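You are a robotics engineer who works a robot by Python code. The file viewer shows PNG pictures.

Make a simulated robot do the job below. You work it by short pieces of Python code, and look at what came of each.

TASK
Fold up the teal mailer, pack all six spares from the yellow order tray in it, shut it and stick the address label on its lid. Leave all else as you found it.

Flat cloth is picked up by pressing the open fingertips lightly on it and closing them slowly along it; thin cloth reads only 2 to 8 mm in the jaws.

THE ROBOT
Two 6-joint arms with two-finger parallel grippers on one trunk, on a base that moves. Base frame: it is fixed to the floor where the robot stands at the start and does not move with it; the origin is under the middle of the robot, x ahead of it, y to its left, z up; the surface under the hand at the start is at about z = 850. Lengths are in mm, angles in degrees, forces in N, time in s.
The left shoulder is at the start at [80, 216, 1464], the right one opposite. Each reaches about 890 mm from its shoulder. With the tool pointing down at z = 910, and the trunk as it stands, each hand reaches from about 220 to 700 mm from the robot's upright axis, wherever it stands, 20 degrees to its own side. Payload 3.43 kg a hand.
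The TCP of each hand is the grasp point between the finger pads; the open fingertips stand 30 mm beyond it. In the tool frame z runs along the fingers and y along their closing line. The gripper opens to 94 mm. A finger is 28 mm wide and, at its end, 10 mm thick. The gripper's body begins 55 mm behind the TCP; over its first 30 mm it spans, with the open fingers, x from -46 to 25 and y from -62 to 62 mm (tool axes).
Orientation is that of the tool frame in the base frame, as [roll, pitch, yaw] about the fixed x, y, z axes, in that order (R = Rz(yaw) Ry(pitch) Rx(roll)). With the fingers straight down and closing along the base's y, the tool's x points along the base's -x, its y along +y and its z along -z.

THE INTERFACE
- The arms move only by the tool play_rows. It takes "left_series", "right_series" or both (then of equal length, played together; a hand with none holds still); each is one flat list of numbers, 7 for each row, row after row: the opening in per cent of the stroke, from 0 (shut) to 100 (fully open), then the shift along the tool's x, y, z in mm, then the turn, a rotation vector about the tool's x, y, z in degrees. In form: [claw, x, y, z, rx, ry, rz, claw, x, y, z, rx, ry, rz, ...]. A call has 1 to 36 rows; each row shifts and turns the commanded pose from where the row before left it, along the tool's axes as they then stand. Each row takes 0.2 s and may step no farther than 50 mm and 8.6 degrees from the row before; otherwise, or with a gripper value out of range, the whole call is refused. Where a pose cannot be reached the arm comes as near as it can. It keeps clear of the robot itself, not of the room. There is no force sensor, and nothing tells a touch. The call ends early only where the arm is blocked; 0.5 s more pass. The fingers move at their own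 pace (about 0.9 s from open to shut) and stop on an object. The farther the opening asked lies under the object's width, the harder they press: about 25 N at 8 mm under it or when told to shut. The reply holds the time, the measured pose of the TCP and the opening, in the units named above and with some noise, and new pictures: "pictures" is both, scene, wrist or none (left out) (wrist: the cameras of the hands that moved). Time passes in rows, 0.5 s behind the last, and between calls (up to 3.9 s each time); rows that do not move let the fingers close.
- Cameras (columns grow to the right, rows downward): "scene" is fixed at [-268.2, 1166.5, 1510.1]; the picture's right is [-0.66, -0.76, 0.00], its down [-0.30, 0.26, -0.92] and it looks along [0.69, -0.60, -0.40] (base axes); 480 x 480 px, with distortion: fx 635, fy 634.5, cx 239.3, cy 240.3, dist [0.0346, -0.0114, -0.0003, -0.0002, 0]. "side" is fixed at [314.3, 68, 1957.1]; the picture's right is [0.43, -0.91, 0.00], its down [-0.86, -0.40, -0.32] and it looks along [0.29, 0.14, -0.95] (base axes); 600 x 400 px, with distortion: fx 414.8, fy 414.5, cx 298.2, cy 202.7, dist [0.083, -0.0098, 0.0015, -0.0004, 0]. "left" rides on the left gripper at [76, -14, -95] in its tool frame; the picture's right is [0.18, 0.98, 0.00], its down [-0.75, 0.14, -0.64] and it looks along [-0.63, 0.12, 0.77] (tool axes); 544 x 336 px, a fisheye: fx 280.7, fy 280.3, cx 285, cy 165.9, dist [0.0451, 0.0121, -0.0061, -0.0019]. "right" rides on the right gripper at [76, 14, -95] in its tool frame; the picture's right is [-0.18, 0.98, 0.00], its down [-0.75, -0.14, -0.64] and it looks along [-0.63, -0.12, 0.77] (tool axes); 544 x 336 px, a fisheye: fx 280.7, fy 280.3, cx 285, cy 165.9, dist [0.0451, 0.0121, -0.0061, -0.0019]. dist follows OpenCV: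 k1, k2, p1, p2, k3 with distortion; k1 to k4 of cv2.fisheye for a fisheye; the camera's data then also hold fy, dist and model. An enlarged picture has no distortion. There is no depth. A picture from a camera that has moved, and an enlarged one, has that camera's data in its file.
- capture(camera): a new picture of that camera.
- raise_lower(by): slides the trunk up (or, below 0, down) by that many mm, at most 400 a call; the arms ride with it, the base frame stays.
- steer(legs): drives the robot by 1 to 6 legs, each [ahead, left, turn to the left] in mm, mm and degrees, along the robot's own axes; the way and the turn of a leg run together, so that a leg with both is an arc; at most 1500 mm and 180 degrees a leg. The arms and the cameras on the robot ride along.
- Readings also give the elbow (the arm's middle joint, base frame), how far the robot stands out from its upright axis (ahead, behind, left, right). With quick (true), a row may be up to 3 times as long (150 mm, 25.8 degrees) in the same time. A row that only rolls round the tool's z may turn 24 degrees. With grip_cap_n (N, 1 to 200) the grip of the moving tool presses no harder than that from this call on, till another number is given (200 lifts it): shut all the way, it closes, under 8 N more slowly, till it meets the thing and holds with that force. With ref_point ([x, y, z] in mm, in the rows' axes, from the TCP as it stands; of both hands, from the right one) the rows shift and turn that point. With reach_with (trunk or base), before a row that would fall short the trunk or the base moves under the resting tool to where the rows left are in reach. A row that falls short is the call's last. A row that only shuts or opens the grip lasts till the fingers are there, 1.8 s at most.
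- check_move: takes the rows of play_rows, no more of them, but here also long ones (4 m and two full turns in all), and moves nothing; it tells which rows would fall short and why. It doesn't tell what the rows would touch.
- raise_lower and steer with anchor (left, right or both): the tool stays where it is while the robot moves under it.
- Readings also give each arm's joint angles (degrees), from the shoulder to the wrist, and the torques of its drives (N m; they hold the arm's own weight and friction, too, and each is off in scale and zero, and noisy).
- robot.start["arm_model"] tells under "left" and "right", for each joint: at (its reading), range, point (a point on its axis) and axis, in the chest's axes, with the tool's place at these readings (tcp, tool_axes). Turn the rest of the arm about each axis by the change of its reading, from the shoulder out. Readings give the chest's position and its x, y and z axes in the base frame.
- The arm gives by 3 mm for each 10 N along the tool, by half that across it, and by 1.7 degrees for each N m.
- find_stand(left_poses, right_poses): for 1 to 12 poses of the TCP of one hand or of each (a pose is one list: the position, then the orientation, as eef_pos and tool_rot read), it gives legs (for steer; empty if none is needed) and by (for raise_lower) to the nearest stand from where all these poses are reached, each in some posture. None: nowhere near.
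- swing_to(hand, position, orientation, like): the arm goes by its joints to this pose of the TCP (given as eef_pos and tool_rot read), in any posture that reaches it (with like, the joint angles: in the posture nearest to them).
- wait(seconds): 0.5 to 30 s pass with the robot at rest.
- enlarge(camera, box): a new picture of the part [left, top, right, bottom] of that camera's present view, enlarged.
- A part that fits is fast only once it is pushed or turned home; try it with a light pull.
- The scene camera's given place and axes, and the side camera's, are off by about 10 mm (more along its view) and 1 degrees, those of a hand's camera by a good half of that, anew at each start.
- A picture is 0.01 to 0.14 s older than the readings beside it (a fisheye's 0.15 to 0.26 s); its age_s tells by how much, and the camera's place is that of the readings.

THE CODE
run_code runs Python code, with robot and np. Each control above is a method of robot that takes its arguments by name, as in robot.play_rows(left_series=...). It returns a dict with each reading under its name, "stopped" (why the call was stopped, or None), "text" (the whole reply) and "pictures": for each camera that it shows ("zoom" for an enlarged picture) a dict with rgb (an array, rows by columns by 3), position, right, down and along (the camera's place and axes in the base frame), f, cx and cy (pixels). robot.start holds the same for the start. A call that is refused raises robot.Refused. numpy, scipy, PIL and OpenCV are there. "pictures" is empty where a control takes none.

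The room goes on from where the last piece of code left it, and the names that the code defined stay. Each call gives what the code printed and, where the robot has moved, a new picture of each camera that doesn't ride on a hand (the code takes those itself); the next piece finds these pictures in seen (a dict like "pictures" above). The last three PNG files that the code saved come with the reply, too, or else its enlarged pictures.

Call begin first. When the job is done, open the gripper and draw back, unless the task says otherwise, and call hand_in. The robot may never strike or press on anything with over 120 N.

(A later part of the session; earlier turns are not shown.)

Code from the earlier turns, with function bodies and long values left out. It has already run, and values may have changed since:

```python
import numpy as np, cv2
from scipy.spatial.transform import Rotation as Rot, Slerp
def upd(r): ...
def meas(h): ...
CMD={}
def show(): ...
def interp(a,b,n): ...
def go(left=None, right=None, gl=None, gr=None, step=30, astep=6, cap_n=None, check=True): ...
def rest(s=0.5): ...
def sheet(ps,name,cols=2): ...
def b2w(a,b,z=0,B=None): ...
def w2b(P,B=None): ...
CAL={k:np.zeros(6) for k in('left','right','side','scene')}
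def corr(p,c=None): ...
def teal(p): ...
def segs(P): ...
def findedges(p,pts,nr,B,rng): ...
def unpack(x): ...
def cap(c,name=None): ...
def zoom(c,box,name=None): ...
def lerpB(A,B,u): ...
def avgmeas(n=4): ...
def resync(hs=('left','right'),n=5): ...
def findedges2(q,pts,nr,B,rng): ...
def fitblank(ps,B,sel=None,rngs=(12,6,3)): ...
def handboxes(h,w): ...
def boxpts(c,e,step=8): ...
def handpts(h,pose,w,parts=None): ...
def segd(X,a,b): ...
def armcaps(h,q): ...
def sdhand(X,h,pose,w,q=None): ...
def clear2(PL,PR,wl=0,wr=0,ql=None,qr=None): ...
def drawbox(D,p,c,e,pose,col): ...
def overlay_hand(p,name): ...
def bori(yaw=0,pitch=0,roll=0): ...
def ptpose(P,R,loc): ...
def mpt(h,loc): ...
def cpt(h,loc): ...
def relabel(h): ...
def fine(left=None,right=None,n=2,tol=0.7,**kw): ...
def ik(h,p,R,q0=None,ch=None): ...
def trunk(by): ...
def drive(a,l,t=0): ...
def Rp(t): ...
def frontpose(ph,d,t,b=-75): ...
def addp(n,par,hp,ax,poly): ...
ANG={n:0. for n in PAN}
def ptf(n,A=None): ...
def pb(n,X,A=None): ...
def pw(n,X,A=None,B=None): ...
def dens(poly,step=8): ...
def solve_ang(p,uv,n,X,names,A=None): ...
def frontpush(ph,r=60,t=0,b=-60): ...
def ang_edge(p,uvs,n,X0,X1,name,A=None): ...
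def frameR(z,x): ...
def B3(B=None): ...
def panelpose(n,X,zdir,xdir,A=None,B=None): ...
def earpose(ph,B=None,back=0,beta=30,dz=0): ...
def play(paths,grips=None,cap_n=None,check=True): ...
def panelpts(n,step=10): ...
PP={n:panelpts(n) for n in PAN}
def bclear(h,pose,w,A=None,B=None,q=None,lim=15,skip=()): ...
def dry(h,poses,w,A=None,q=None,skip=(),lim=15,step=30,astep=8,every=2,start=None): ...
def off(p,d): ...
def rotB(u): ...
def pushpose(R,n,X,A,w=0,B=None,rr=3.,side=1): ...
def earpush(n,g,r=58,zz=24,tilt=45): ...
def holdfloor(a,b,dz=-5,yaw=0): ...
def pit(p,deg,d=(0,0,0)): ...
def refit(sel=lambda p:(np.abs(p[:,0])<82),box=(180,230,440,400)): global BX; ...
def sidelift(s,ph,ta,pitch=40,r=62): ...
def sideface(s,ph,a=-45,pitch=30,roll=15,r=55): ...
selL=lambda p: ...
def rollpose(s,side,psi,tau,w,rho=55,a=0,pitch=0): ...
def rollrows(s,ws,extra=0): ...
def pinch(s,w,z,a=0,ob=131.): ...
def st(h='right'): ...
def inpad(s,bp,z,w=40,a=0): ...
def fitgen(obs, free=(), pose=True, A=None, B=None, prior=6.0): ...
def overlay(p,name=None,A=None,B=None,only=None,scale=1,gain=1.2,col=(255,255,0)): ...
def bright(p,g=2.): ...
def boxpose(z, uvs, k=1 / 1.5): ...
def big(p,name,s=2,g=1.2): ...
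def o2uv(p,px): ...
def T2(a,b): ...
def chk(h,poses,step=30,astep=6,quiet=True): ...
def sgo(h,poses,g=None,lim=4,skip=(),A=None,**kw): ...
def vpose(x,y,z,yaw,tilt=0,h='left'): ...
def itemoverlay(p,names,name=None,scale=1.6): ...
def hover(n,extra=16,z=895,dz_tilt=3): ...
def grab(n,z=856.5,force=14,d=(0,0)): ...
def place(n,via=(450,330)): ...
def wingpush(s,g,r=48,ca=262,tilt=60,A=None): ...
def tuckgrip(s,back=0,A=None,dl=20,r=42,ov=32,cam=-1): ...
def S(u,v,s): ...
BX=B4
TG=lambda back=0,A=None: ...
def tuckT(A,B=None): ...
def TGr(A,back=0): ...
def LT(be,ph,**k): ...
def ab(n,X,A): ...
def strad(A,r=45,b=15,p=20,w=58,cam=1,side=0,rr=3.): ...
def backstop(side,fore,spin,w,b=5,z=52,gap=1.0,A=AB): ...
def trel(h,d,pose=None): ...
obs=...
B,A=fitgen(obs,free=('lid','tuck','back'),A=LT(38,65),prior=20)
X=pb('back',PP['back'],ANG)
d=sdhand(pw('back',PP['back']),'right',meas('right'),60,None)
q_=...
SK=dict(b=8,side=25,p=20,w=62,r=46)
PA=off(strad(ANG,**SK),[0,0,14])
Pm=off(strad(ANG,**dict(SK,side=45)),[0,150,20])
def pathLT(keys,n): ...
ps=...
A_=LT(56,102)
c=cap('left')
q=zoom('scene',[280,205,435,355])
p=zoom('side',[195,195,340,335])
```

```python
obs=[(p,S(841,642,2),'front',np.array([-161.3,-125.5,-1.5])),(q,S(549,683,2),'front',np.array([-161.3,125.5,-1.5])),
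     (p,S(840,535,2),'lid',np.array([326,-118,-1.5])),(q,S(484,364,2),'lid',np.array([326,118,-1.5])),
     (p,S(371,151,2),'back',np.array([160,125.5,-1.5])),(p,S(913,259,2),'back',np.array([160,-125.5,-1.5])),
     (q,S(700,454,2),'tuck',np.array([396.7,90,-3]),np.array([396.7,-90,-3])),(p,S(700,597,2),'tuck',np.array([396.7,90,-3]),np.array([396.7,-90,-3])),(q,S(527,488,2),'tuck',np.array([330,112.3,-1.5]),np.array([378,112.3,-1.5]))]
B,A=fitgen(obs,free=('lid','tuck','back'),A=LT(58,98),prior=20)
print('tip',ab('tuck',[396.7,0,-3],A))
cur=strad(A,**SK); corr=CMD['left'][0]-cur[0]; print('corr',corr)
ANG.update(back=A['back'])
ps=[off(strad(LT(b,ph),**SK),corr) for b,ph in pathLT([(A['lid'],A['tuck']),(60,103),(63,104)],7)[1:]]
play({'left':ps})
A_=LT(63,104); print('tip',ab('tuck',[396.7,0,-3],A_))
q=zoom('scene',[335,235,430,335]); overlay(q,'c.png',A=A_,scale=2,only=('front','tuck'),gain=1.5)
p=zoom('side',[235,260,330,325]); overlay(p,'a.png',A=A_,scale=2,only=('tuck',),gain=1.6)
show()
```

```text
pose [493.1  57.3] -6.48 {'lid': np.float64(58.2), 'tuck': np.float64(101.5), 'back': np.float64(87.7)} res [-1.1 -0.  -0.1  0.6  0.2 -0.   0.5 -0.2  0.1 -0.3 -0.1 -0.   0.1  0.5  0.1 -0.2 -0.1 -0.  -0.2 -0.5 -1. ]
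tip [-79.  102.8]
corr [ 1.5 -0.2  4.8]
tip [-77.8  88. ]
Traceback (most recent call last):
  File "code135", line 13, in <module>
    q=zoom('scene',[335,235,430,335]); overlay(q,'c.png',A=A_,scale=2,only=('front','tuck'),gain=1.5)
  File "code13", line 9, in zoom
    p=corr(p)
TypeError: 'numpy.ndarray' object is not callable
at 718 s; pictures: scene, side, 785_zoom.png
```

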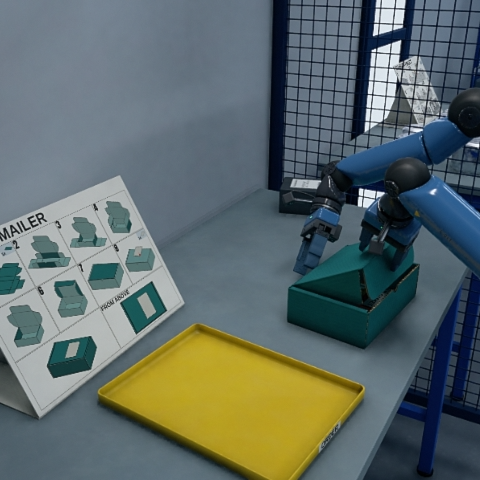

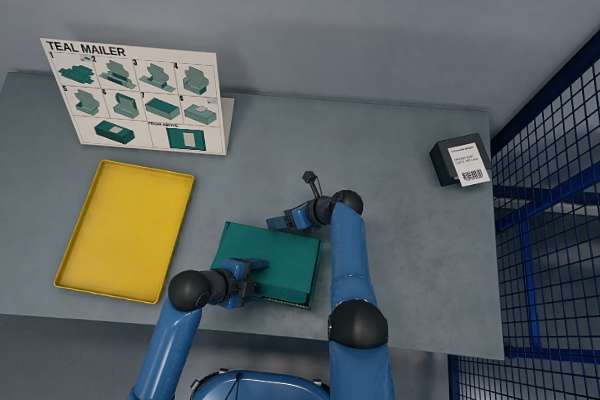

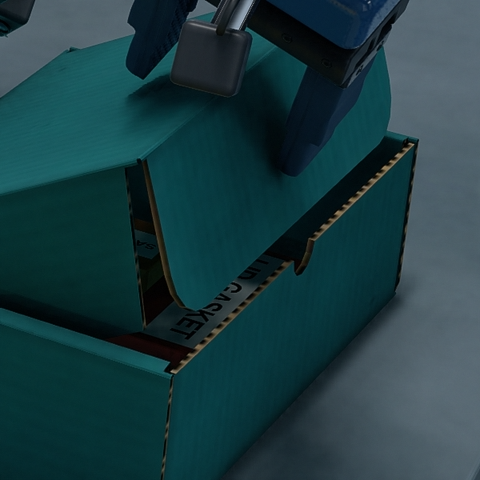

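```python
import linecache,gc,types
CO=np.array(corr)
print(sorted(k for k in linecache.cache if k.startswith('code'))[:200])
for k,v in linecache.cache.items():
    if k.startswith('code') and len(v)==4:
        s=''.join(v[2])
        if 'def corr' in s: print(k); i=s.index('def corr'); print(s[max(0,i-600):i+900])
print([o for o in gc.get_objects() if isinstance(o,types.FunctionType) and o.__name__=='corr'])
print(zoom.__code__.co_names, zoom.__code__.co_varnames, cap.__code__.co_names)
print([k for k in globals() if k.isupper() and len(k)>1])
```

```text
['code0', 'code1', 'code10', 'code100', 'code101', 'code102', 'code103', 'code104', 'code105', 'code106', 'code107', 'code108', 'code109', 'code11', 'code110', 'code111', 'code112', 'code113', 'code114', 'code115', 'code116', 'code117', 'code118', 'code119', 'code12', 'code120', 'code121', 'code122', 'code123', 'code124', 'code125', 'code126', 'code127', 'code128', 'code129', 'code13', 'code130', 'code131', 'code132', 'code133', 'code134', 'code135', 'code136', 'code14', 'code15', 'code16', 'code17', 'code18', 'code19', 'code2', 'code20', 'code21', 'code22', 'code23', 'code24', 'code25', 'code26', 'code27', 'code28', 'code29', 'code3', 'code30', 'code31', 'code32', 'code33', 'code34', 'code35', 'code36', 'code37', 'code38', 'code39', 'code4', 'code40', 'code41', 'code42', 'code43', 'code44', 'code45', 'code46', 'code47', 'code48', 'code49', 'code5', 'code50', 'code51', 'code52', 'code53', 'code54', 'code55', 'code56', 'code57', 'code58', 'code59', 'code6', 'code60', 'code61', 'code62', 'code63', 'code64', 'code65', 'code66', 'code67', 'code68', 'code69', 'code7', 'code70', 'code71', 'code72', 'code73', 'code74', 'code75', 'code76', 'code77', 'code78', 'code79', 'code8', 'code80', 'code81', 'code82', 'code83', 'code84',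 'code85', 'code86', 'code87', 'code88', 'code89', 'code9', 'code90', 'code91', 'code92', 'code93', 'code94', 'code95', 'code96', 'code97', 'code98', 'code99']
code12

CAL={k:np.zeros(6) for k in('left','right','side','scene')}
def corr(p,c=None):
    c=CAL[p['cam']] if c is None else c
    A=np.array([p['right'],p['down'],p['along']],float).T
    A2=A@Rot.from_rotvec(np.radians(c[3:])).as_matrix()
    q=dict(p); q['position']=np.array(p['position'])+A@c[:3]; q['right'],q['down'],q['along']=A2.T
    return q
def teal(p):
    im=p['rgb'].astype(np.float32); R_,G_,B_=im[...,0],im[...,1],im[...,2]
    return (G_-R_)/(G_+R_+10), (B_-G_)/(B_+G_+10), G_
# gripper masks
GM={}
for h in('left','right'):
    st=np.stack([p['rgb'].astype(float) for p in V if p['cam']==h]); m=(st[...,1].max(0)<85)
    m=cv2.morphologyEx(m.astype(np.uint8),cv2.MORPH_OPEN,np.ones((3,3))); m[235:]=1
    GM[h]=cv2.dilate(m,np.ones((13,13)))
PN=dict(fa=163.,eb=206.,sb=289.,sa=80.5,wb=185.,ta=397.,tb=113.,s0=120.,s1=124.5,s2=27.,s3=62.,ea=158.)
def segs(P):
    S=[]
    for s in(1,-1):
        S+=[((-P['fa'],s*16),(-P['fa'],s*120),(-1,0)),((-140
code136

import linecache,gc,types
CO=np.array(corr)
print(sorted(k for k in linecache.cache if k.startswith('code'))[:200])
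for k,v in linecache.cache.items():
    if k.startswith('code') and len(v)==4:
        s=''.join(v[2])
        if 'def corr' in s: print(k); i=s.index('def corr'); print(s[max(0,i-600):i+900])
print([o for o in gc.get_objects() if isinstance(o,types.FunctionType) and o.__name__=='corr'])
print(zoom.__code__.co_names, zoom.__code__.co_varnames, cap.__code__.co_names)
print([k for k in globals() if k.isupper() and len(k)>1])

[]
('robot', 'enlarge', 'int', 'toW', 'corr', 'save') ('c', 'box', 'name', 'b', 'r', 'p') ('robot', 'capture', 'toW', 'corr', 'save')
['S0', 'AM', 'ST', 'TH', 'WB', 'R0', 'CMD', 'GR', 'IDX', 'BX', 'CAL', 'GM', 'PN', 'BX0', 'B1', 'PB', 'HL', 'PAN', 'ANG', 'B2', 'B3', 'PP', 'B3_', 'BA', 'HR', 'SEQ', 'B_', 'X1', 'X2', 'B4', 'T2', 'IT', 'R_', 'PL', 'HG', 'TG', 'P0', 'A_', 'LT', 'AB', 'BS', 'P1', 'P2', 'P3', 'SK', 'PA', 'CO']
at 718 s; pictures: none, as the robot has not moved
```

```python
def corr(p,c=None):
    c=CAL[p['cam']] if c is None else c
    A=np.array([p['right'],p['down'],p['along']],float).T
    A2=A@Rot.from_rotvec(np.radians(c[3:])).as_matrix()
    q=dict(p); q['position']=np.array(p['position'])+A@c[:3]; q['right'],q['down'],q['along']=A2.T
    return q
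A_=LT(63,104)
q=zoom('scene',[335,235,430,335]); overlay(q,'c.png',A=A_,scale=2,only=('front','tuck'),gain=1.6)
p=zoom('side',[235,260,330,325]); overlay(p,'a.png',A=A_,scale=2,only=('tuck',),gain=1.7)
show()
```

```text
left tcp [ 442.9   75.1 1011. ] tip [450.7  61.4 985.5] err [-1.3  2.4  2. ] rerr [ 0.1 -0.1 -0.2] w 62.9 q [-17.    5.2   0.  112.4  20.7 -92.9 -77.6]
right tcp [616.7  24.5 927.9] tip [616.7  45.6 906.6] err [ 0.5 -1.5  1.7] rerr [-0.3 -0.1 -0.2] w 59.8 q [ -3.7  54.    0.   10.1  48.6 -69.8 127.7]
chest [ -44.4   65.8 1427.3] t 717.8 stopped None
at 718 s; pictures: c.png, a.png
```

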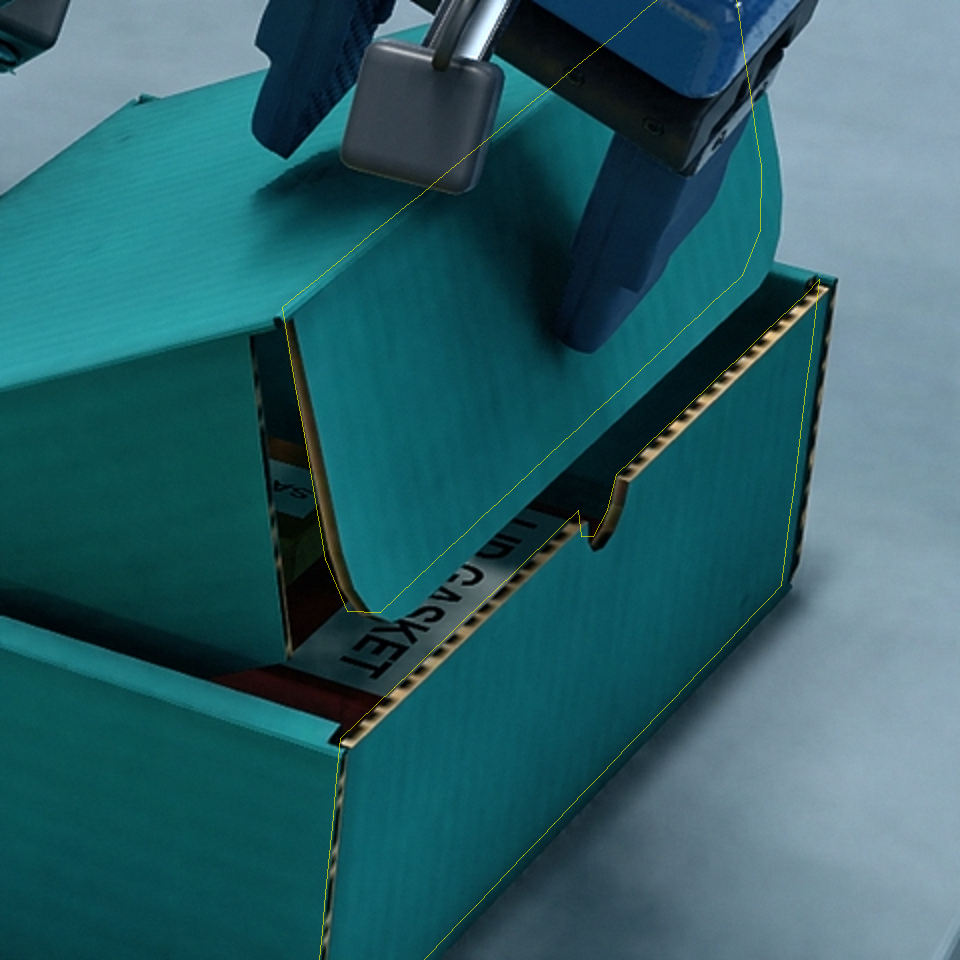

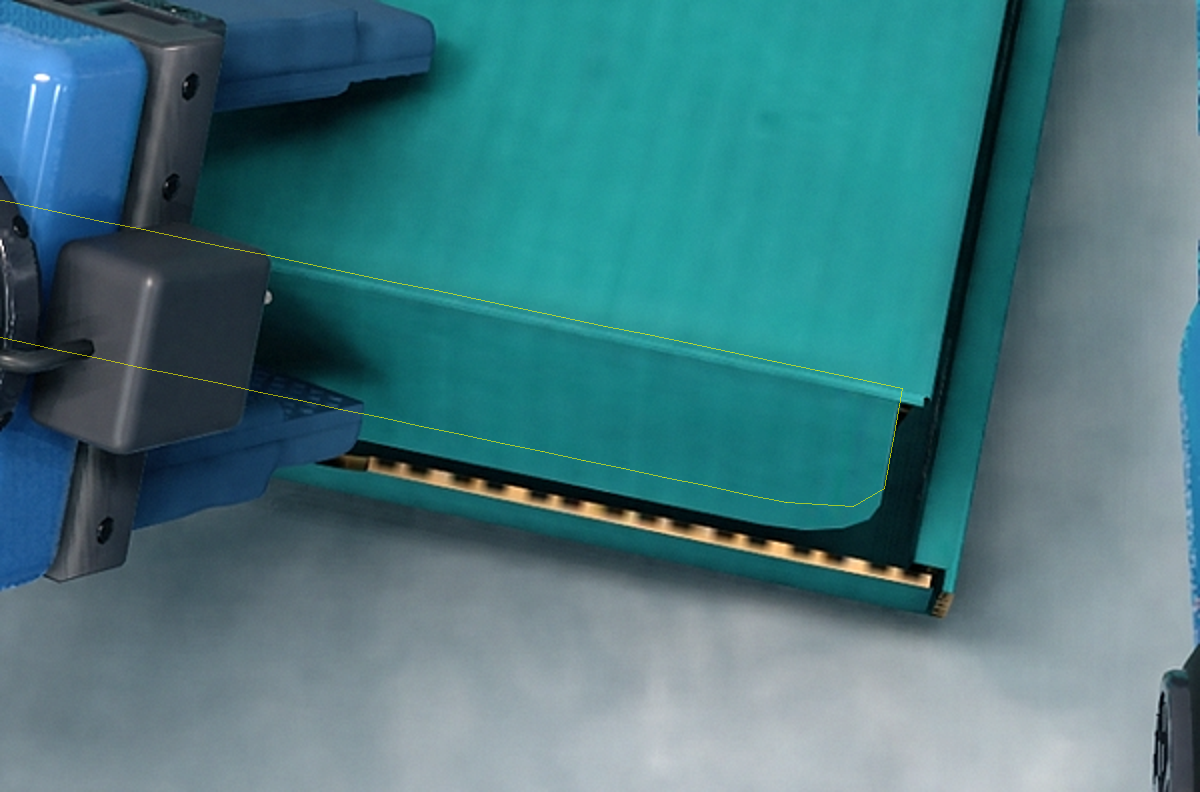

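```python
CO2=CO+B3(BX)@np.array([3.,0,0])
ps=[off(strad(LT(63,104),**SK),CO2)]*2+[off(strad(LT(b,ph),**SK),CO2) for b,ph in pathLT([(63,104),(68,104),(73,101)],8)[1:]]
print([bclear('left',P,62,LT(73,101),None,None,10) for P in ps[-1:]])
play({'left':ps})
A_=LT(73,103)
q=zoom('scene',[335,235,430,335]); overlay(q,'c.png',A=A_,scale=2,only=('tuck',),gain=1.6)
p=zoom('side',[235,260,330,325]); overlay(p,'a.png',A=A_,scale=2,only=(),gain=1.7)
show()
```

```text
[{'front': 5.7, 'lid': 0.2, 'tuck': -3.5}]
left tcp [439.1  76.  979.8] tip [446.9  62.4 954.2] err [-1.8  2.5 -0.9] rerr [ 0.1 -0.  -0.3] w 62.9 q [-17.1   3.2   0.  109.3  20.7 -88.2 -79.5]
right tcp [616.7  24.7 927.8] tip [616.8  45.8 906.5] err [ 0.5 -1.3  1.6] rerr [-0.1  0.  -0.3] w 59.9 q [ -3.7  54.    0.   10.   48.6 -69.8 127.7]
chest [ -44.2   66.  1427.2] t 720.6 stopped None
at 721 s; pictures: scene, side, c.png, a.png
```

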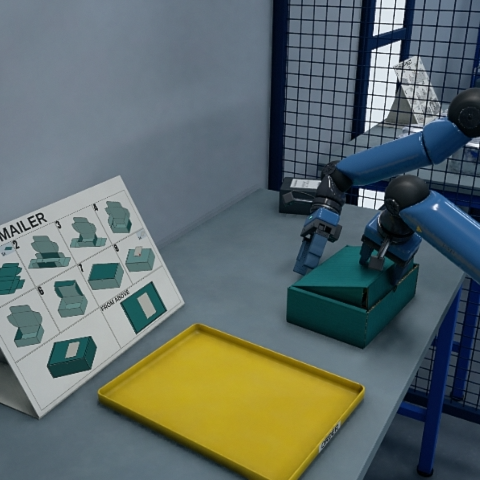

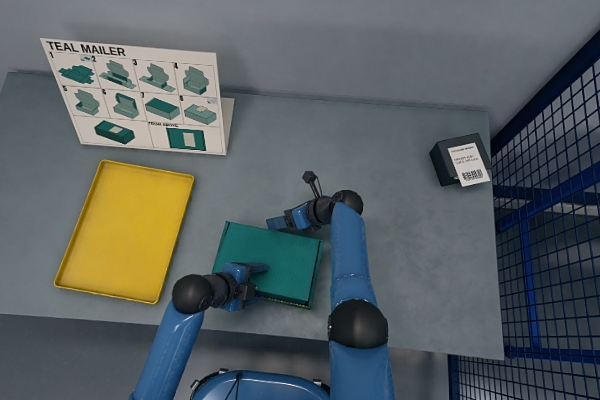

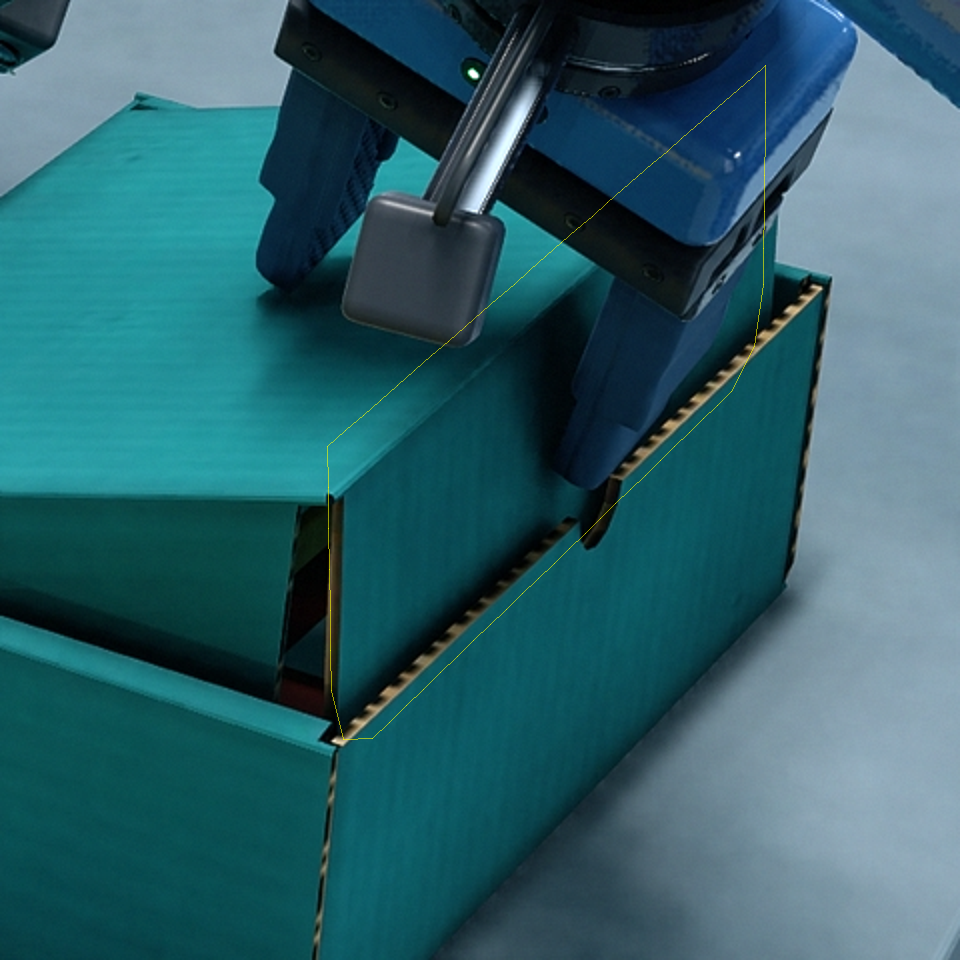

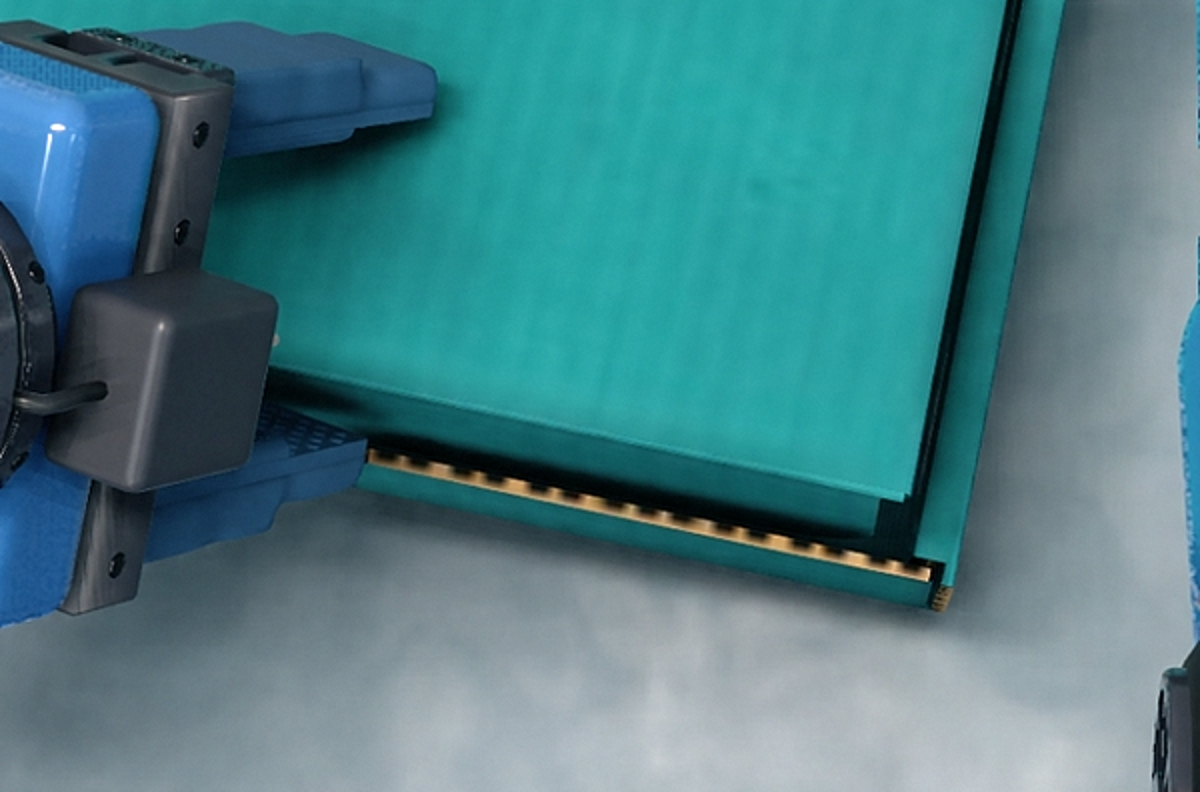

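```python
def Rs(p,side,cam=1): return B3(BX)@frameR([np.sin(np.radians(p)),-np.tan(np.radians(side)),-np.cos(np.radians(p))],[0,cam,0])
def rearloc(R,w,rr=3.):
    nl=R.T@np.array([0,0,-1.]); s=np.sign((B3(BX).T@R[:,1])[0])
    return np.array([(14-rr)*np.tanh(nl[0]/.15),s*(w/2+5)+(5-rr)*np.tanh(nl[1]/.15),30-rr])+rr*nl
Pc=CMD['left']; X0=Pc[0]+Pc[1]@rearloc(Pc[1],62); x0=w2b(X0); print('rear tip cmd (box)',x0,'meas',w2b(meas('left')[0]+meas('left')[1]@rearloc(Pc[1],62)))
ps=[];gs=[]
for t in np.linspace(0,1,7)[1:]:
    R=Rs(20-14*t,25-7*t); w=62+16*t; ps.append(ptpose(X0,R,rearloc(R,w))); gs.append(w/.94)
for z in np.linspace(x0[2],84,7)[1:]:
    ps.append(ptpose(b2w(x0[0]-(x0[2]-z)*0.12,x0[1],z),R,rearloc(R,78))); gs.append(78/.94)
q_=None
for P,g in list(zip(ps,gs))[::2]+[(ps[-1],gs[-1])]:
    q_,e=ik('left',*P,q_); print(np.round(q_),round(e,1),bclear('left',P,g*.94,LT(78,98),None,q_,12,skip=('lid','tuck','wingL','wingR')),clear2(P,CMD['right'],78,60)[0])
print(chk('left',ps))
play({'left':ps},{'left':gs})
A_=LT(89,92)
q=zoom('scene',[280,225,435,355]); overlay(q,'c.png',A=A_,scale=2,only=('lid',),gain=1.6)
p=zoom('side',[195,205,340,325]); overlay(p,'a.png',A=A_,scale=2,only=(),gain=1.5)
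show()
```

```text
rear tip cmd (box) [-12.1   9.2 109.1] meas [-14.1  11.2 108.1]
[-18.   5.   0. 108.  20. -91. -77.] 0.0 {'front': 7.5} 79.1
[-19.   7.   0. 107.  18. -97. -74.] 0.0 {} 81.1
[ -20.   10.    0.  105.   17. -102.  -72.] 0.0 {} 83.4
[ -20.   11.    0.  104.   16. -104.  -71.] 0.0 {} 83.5
[ -20.   11.    0.  103.   16. -103.  -72.] 0.0 {} 84.5
[ -20.   10.    0.  102.   16. -101.  -72.] 0.0 {'front': 11.0} 86.3
[ -20.   10.    0.  101.   16. -101.  -72.] 0.0 {'front': 11.1} 87.5
True
left tcp [434.1  75.  965.3] tip [436.3  65.4 937. ] err [0.3 4.1 1. ] rerr [-0.1 -0.6 -0.3] w 77.8 q [ -19.5    9.7    0.   101.8   16.2 -100.6  -73. ]
right tcp [616.7  24.3 927.7] tip [616.7  45.5 906.4] err [ 0.5 -1.6  1.5] rerr [-0.1  0.  -0.2] w 60.4 q [ -3.7  54.    0.   10.   48.6 -69.9 127.7]
chest [ -43.6   66.1 1427. ] t 723.3 stopped None
at 723 s; pictures: scene, side, c.png, a.png
```

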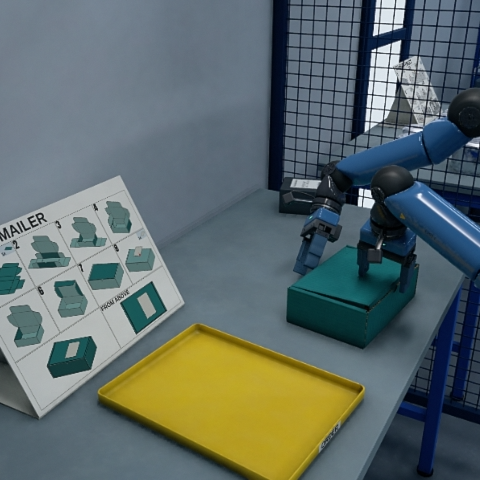

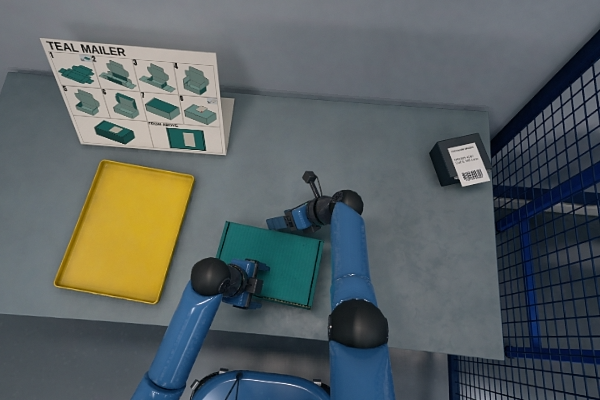

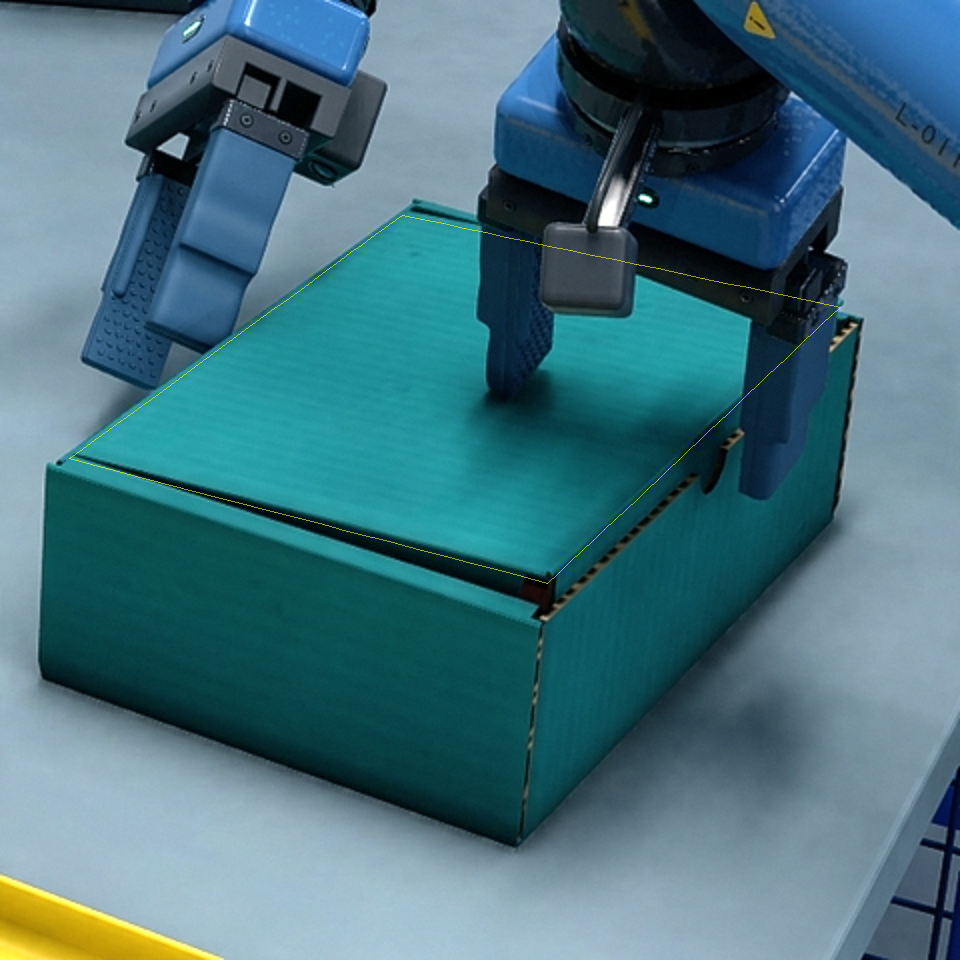

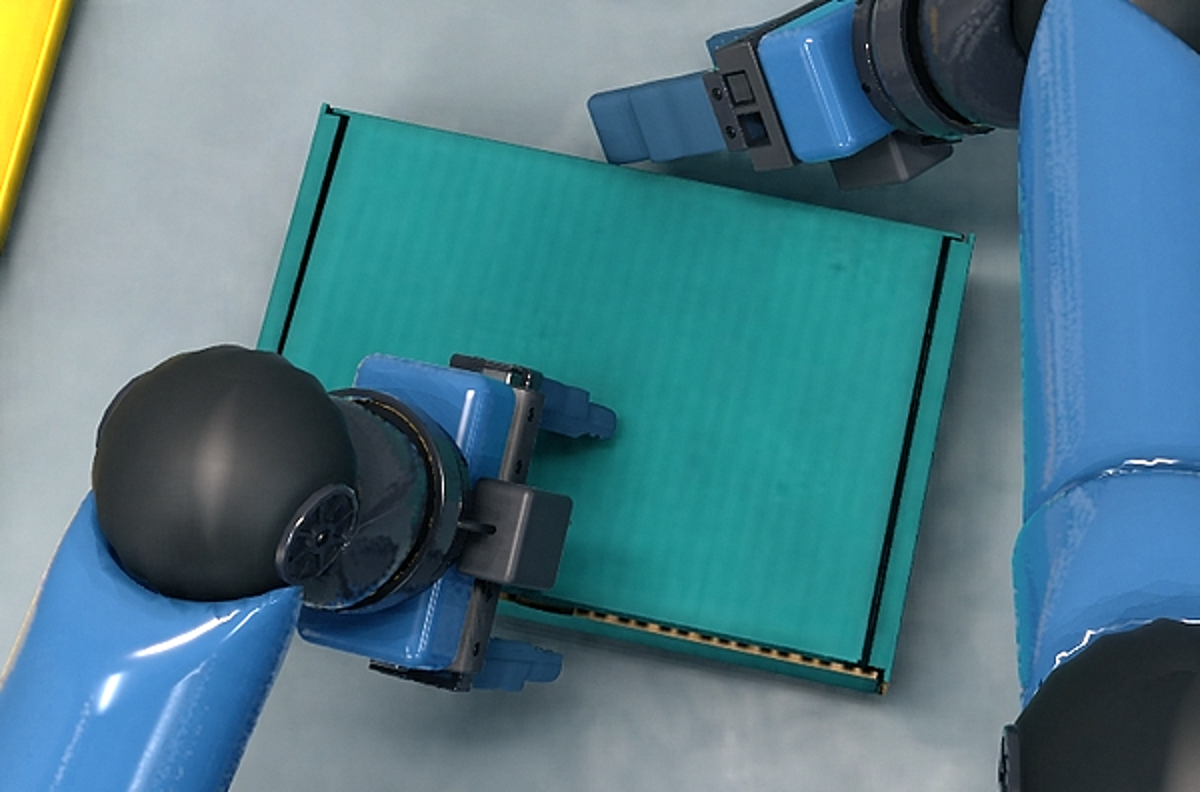

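```python
for dz in (-3,-3,-2):
    go(left=off(CMD['left'],[0,0,dz]),step=2)
    m=meas('left'); print(np.round(w2b(m[0]+m[1]@rearloc(m[1],78)),1), np.round(m[0]-CMD['left'][0],1))
q=zoom('scene',[280,245,425,355]); overlay(q,'c.png',A=LT(92,90),scale=2,only=(),gain=1.6)
p=zoom('side',[195,205,340,325]); overlay(p,'a.png',A=A_,scale=2,only=(),gain=1.5)
show()
```

```text
[-16.2  12.3  81.8] [-0.8  3.6  0.5]
[-16.5  11.5  79.9] [-1.2  2.8  1.6]
[-14.9  12.7  77.9] [0.4 3.9 1.6]
left tcp [434.3  74.9 957.9] tip [436.4  65.3 929.5] err [0.4 3.9 1.6] rerr [-0.1 -0.4 -0.4] w 77.7 q [-19.6   9.4   0.  100.8  16.1 -99.4 -73.3]
right tcp [616.6  24.6 927.7] tip [616.6  45.7 906.4] err [ 0.4 -1.3  1.5] rerr [-0.2 -0.  -0.1] w 60.4 q [ -3.7  54.    0.   10.1  48.5 -69.8 127.7]
chest [ -43.8   66.4 1427. ] t 725.2 stopped None
at 725 s; pictures: scene, side, c.png, a.png
```

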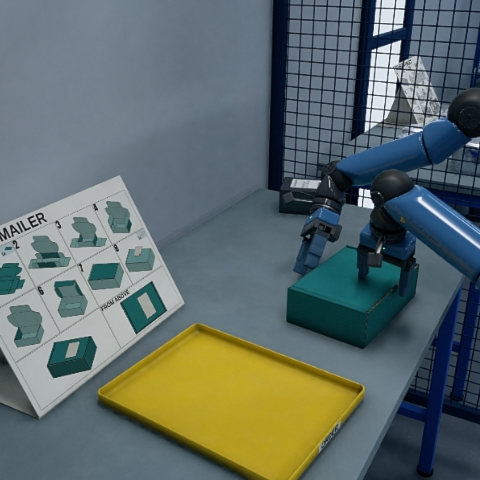

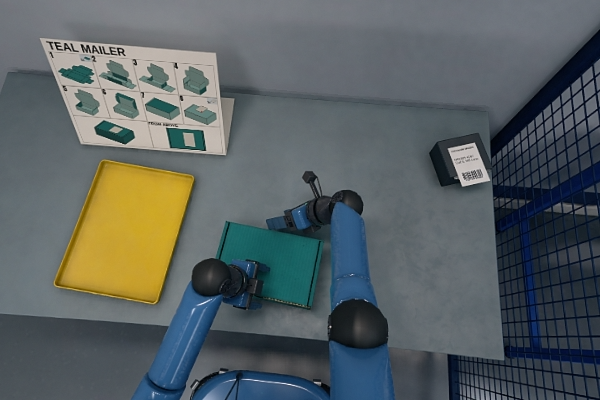

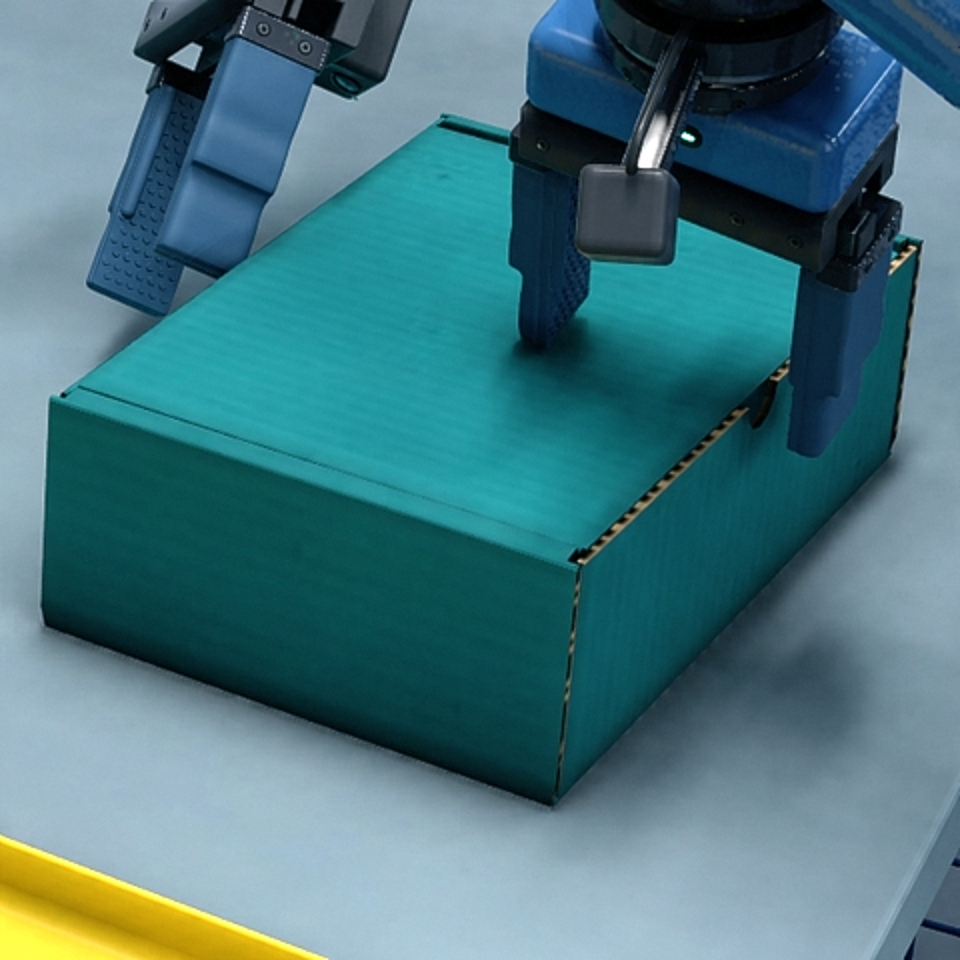

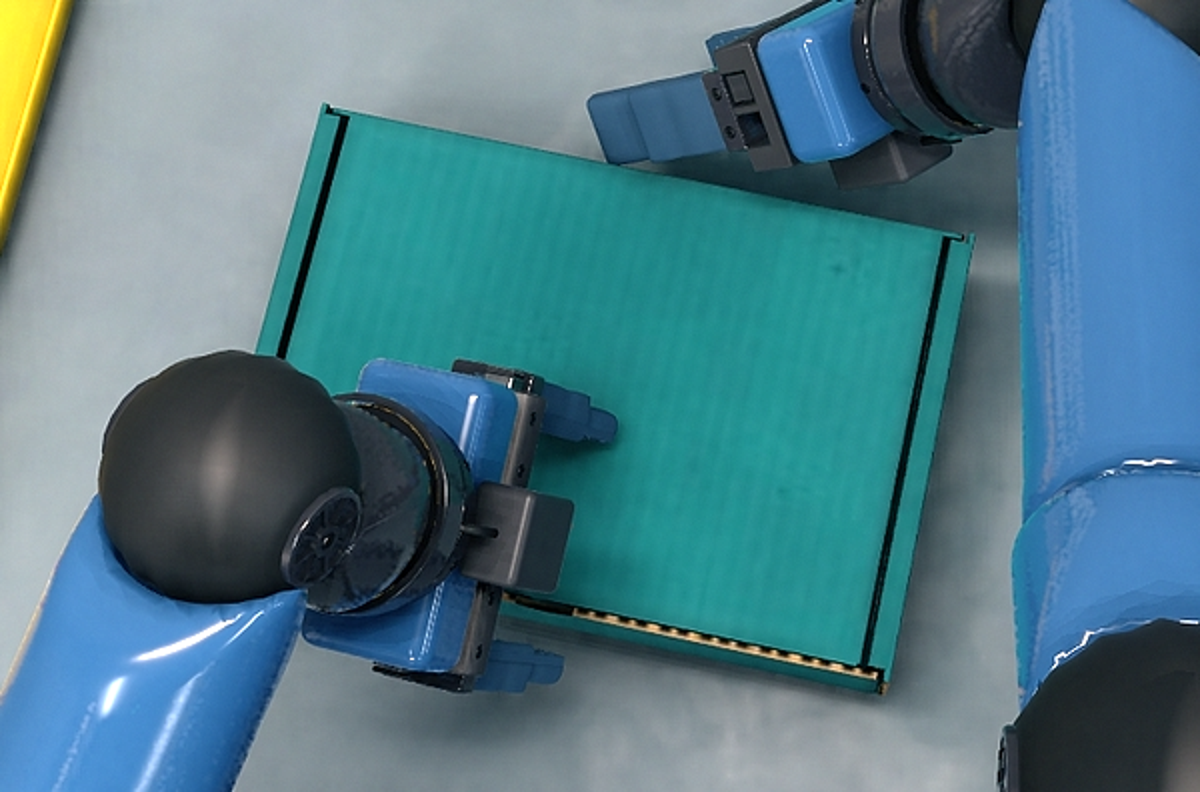

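```python
go(left=off(CMD['left'],[0,0,-2.5]),step=2)
m=meas('left'); print(np.round(w2b(m[0]+m[1]@rearloc(m[1],78)),1), np.round(m[0]-CMD['left'][0],1))
go(left=off(CMD['left'],[0,0,30]),step=6)
ANG.update(lid=91,tuck=90,back=89.5)
q=zoom('scene',[280,245,425,355]); overlay(q,'b.png',scale=2,only=(),gain=1.6)
P1=off(CMD['right'],[3,-20,25]); P2=off(CMD['right'],[0,-140,90])
print(ik('right',*P1),ik('right',*P2))
sgo('right',[P1,P2],lim=-2,step=15)
sgo('left',[off(CMD['left'],[30,170,30])],lim=5)
robot.wait(seconds=3)
q=zoom('scene',[280,245,425,355]); overlay(q,'c.png',scale=2,only=(),gain=1.6)
p=zoom('side',[195,205,340,325]); overlay(p,'a.png',scale=2,only=('lid',),gain=1.5)
show()
```

```text
[-15.7  11.6  74.4] [-0.5  2.7  0.6]
(array([ -1.8,  45.2,   0. ,  32.9,  45.7, -80.9, 136.9]), 3.2090226564338056e-13) (array([  9.9,  43.1,   0. ,  48.8,  44.7, -98.9, 138.5]), 8.901310285371999e-13)
CHECK right hand would fall short: row 2, 3, 4, 5, 6, 7 (row 2: joint 3 at its end (1 is at the shoulder); short by 13.0 mm and 0.0 degrees; another posture of the arm reaches the last pose; with reach_with the robot looks for a place from which the rows are in reach)
Traceback (most recent call last):
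  File "code141", line 9, in <module>
    sgo('right',[P1,P2],lim=-2,step=15)
    ~~~^^^^^^^^^^^^^^^^^^^^^^^^^^^^^^^^
  File "code93", line 11, in sgo
    if not chk(h,poses): raise RuntimeError('check failed')
                         ^^^^^^^^^^^^^^^^^^^^^^^^^^^^^^^^^^
RuntimeError: check failed
at 727 s; pictures: scene, side, b.png
```

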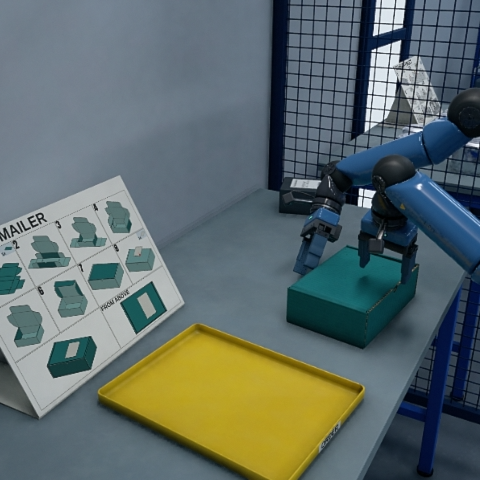

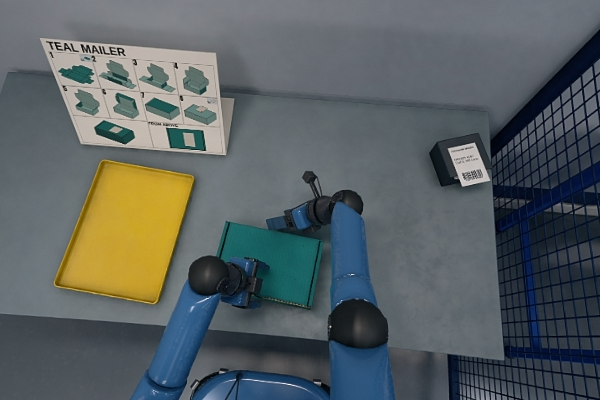

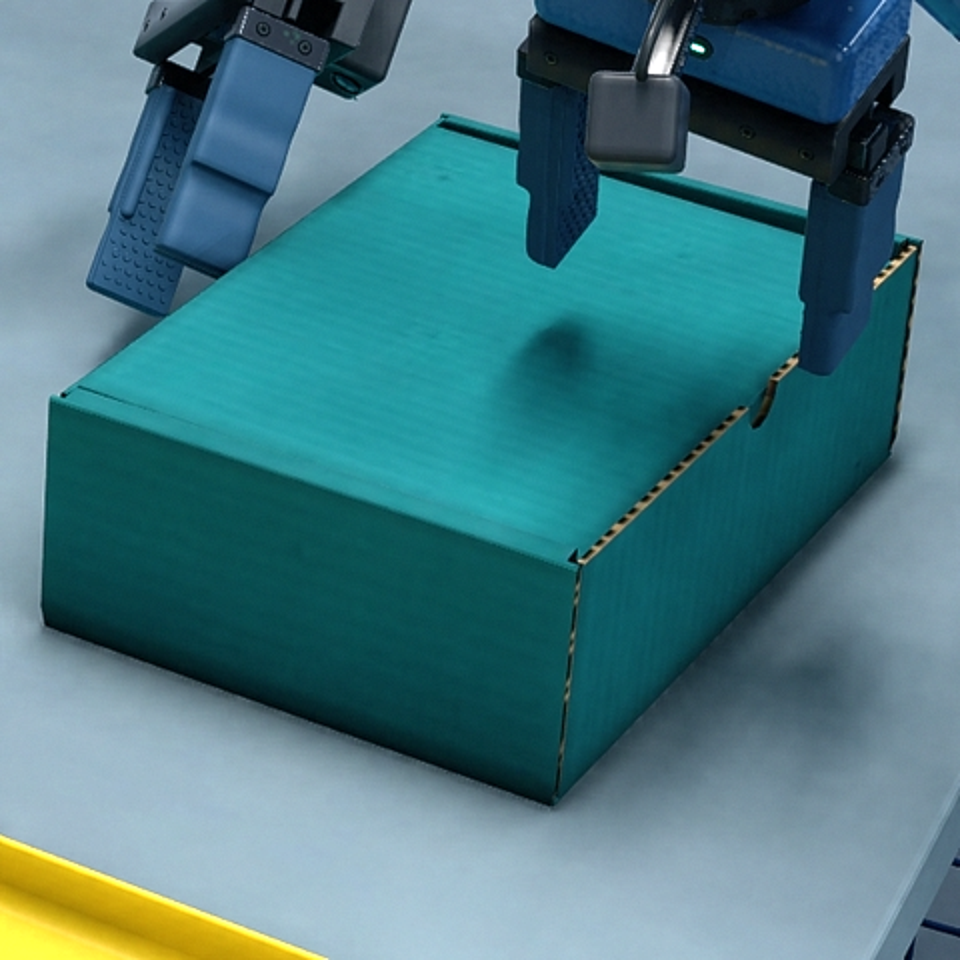

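```python
for d in ([3,-20,25],[2,-8,12],[1,-3,10]):
    for stp in (3,6):
        print(d,stp,chk('right',[off(CMD['right'],d)],step=stp))
```

```text
[3, -20, 25] 3 True
[3, -20, 25] 6 True
[2, -8, 12] 3 True
[2, -8, 12] 6 True
[1, -3, 10] 3 True
[1, -3, 10] 6 True
at 727 s; pictures: scene, side
```

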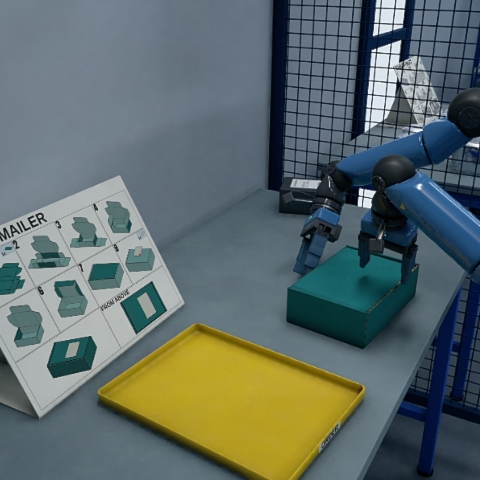

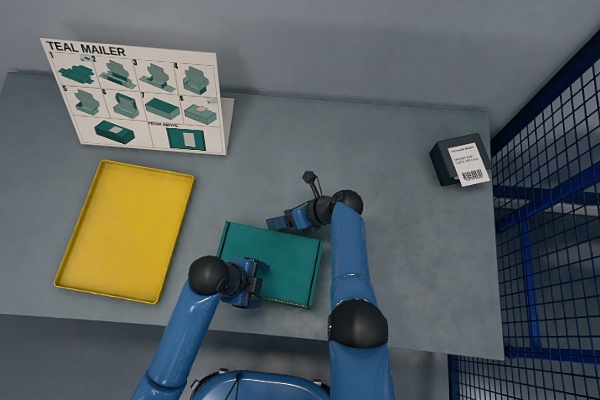

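```python
go(right=off(CMD['right'],[3,-14,25]),step=3); show()
sgo('right',[off(CMD['right'],[0,-120,70])],lim=-1,step=15)
sgo('left',[off(CMD['left'],[30,170,30])],lim=5)
upd(robot.wait(seconds=3))
q=zoom('scene',[280,245,425,355]); overlay(q,'c.png',scale=2,only=(),gain=1.6)
p=zoom('side',[195,205,340,325]); overlay(p,'a.png',scale=2,only=('lid',),gain=1.5)
show()
```

```text
left tcp [433.5  73.2 984.3] tip [435.5  63.6 955.9] err [-0.4  2.2  0.5] rerr [ 0.1 -0.3 -0.4] w 77.8 q [ -19.7   10.6    0.   104.2   16.4 -103.8  -71.9]
right tcp [620.3  10.8 949.1] tip [620.3  32.  927.8] err [ 1.1 -1.1 -2.1] rerr [-0.1 -0.1 -0.1] w 60.5 q [ -2.4  46.4   0.   30.3  45.8 -79.4 136.4]
chest [ -43.5   66.4 1426.8] t 729.9 stopped None
left tcp [ 464.8  244.5 1013. ] tip [466.9 234.9 984.6] err [ 1.   3.5 -0.8] rerr [ 0.1 -0.3 -0.4] w 77.8 q [   4.8   13.2    0.   106.3   20.8 -115.2  -92.1]
right tcp [ 619.2 -110.3 1019.9] tip [619.2 -89.2 998.6] err [ 0.  -2.3 -1.3] rerr [-0.2  0.1 -0.1] w 60.5 q [  9.3  43.8   0.   48.2  44.6 -98.4 139. ]
chest [ -43.5   66.5 1426.8] t 737.2 stopped None
at 737 s; pictures: scene, side, c.png, a.png
```

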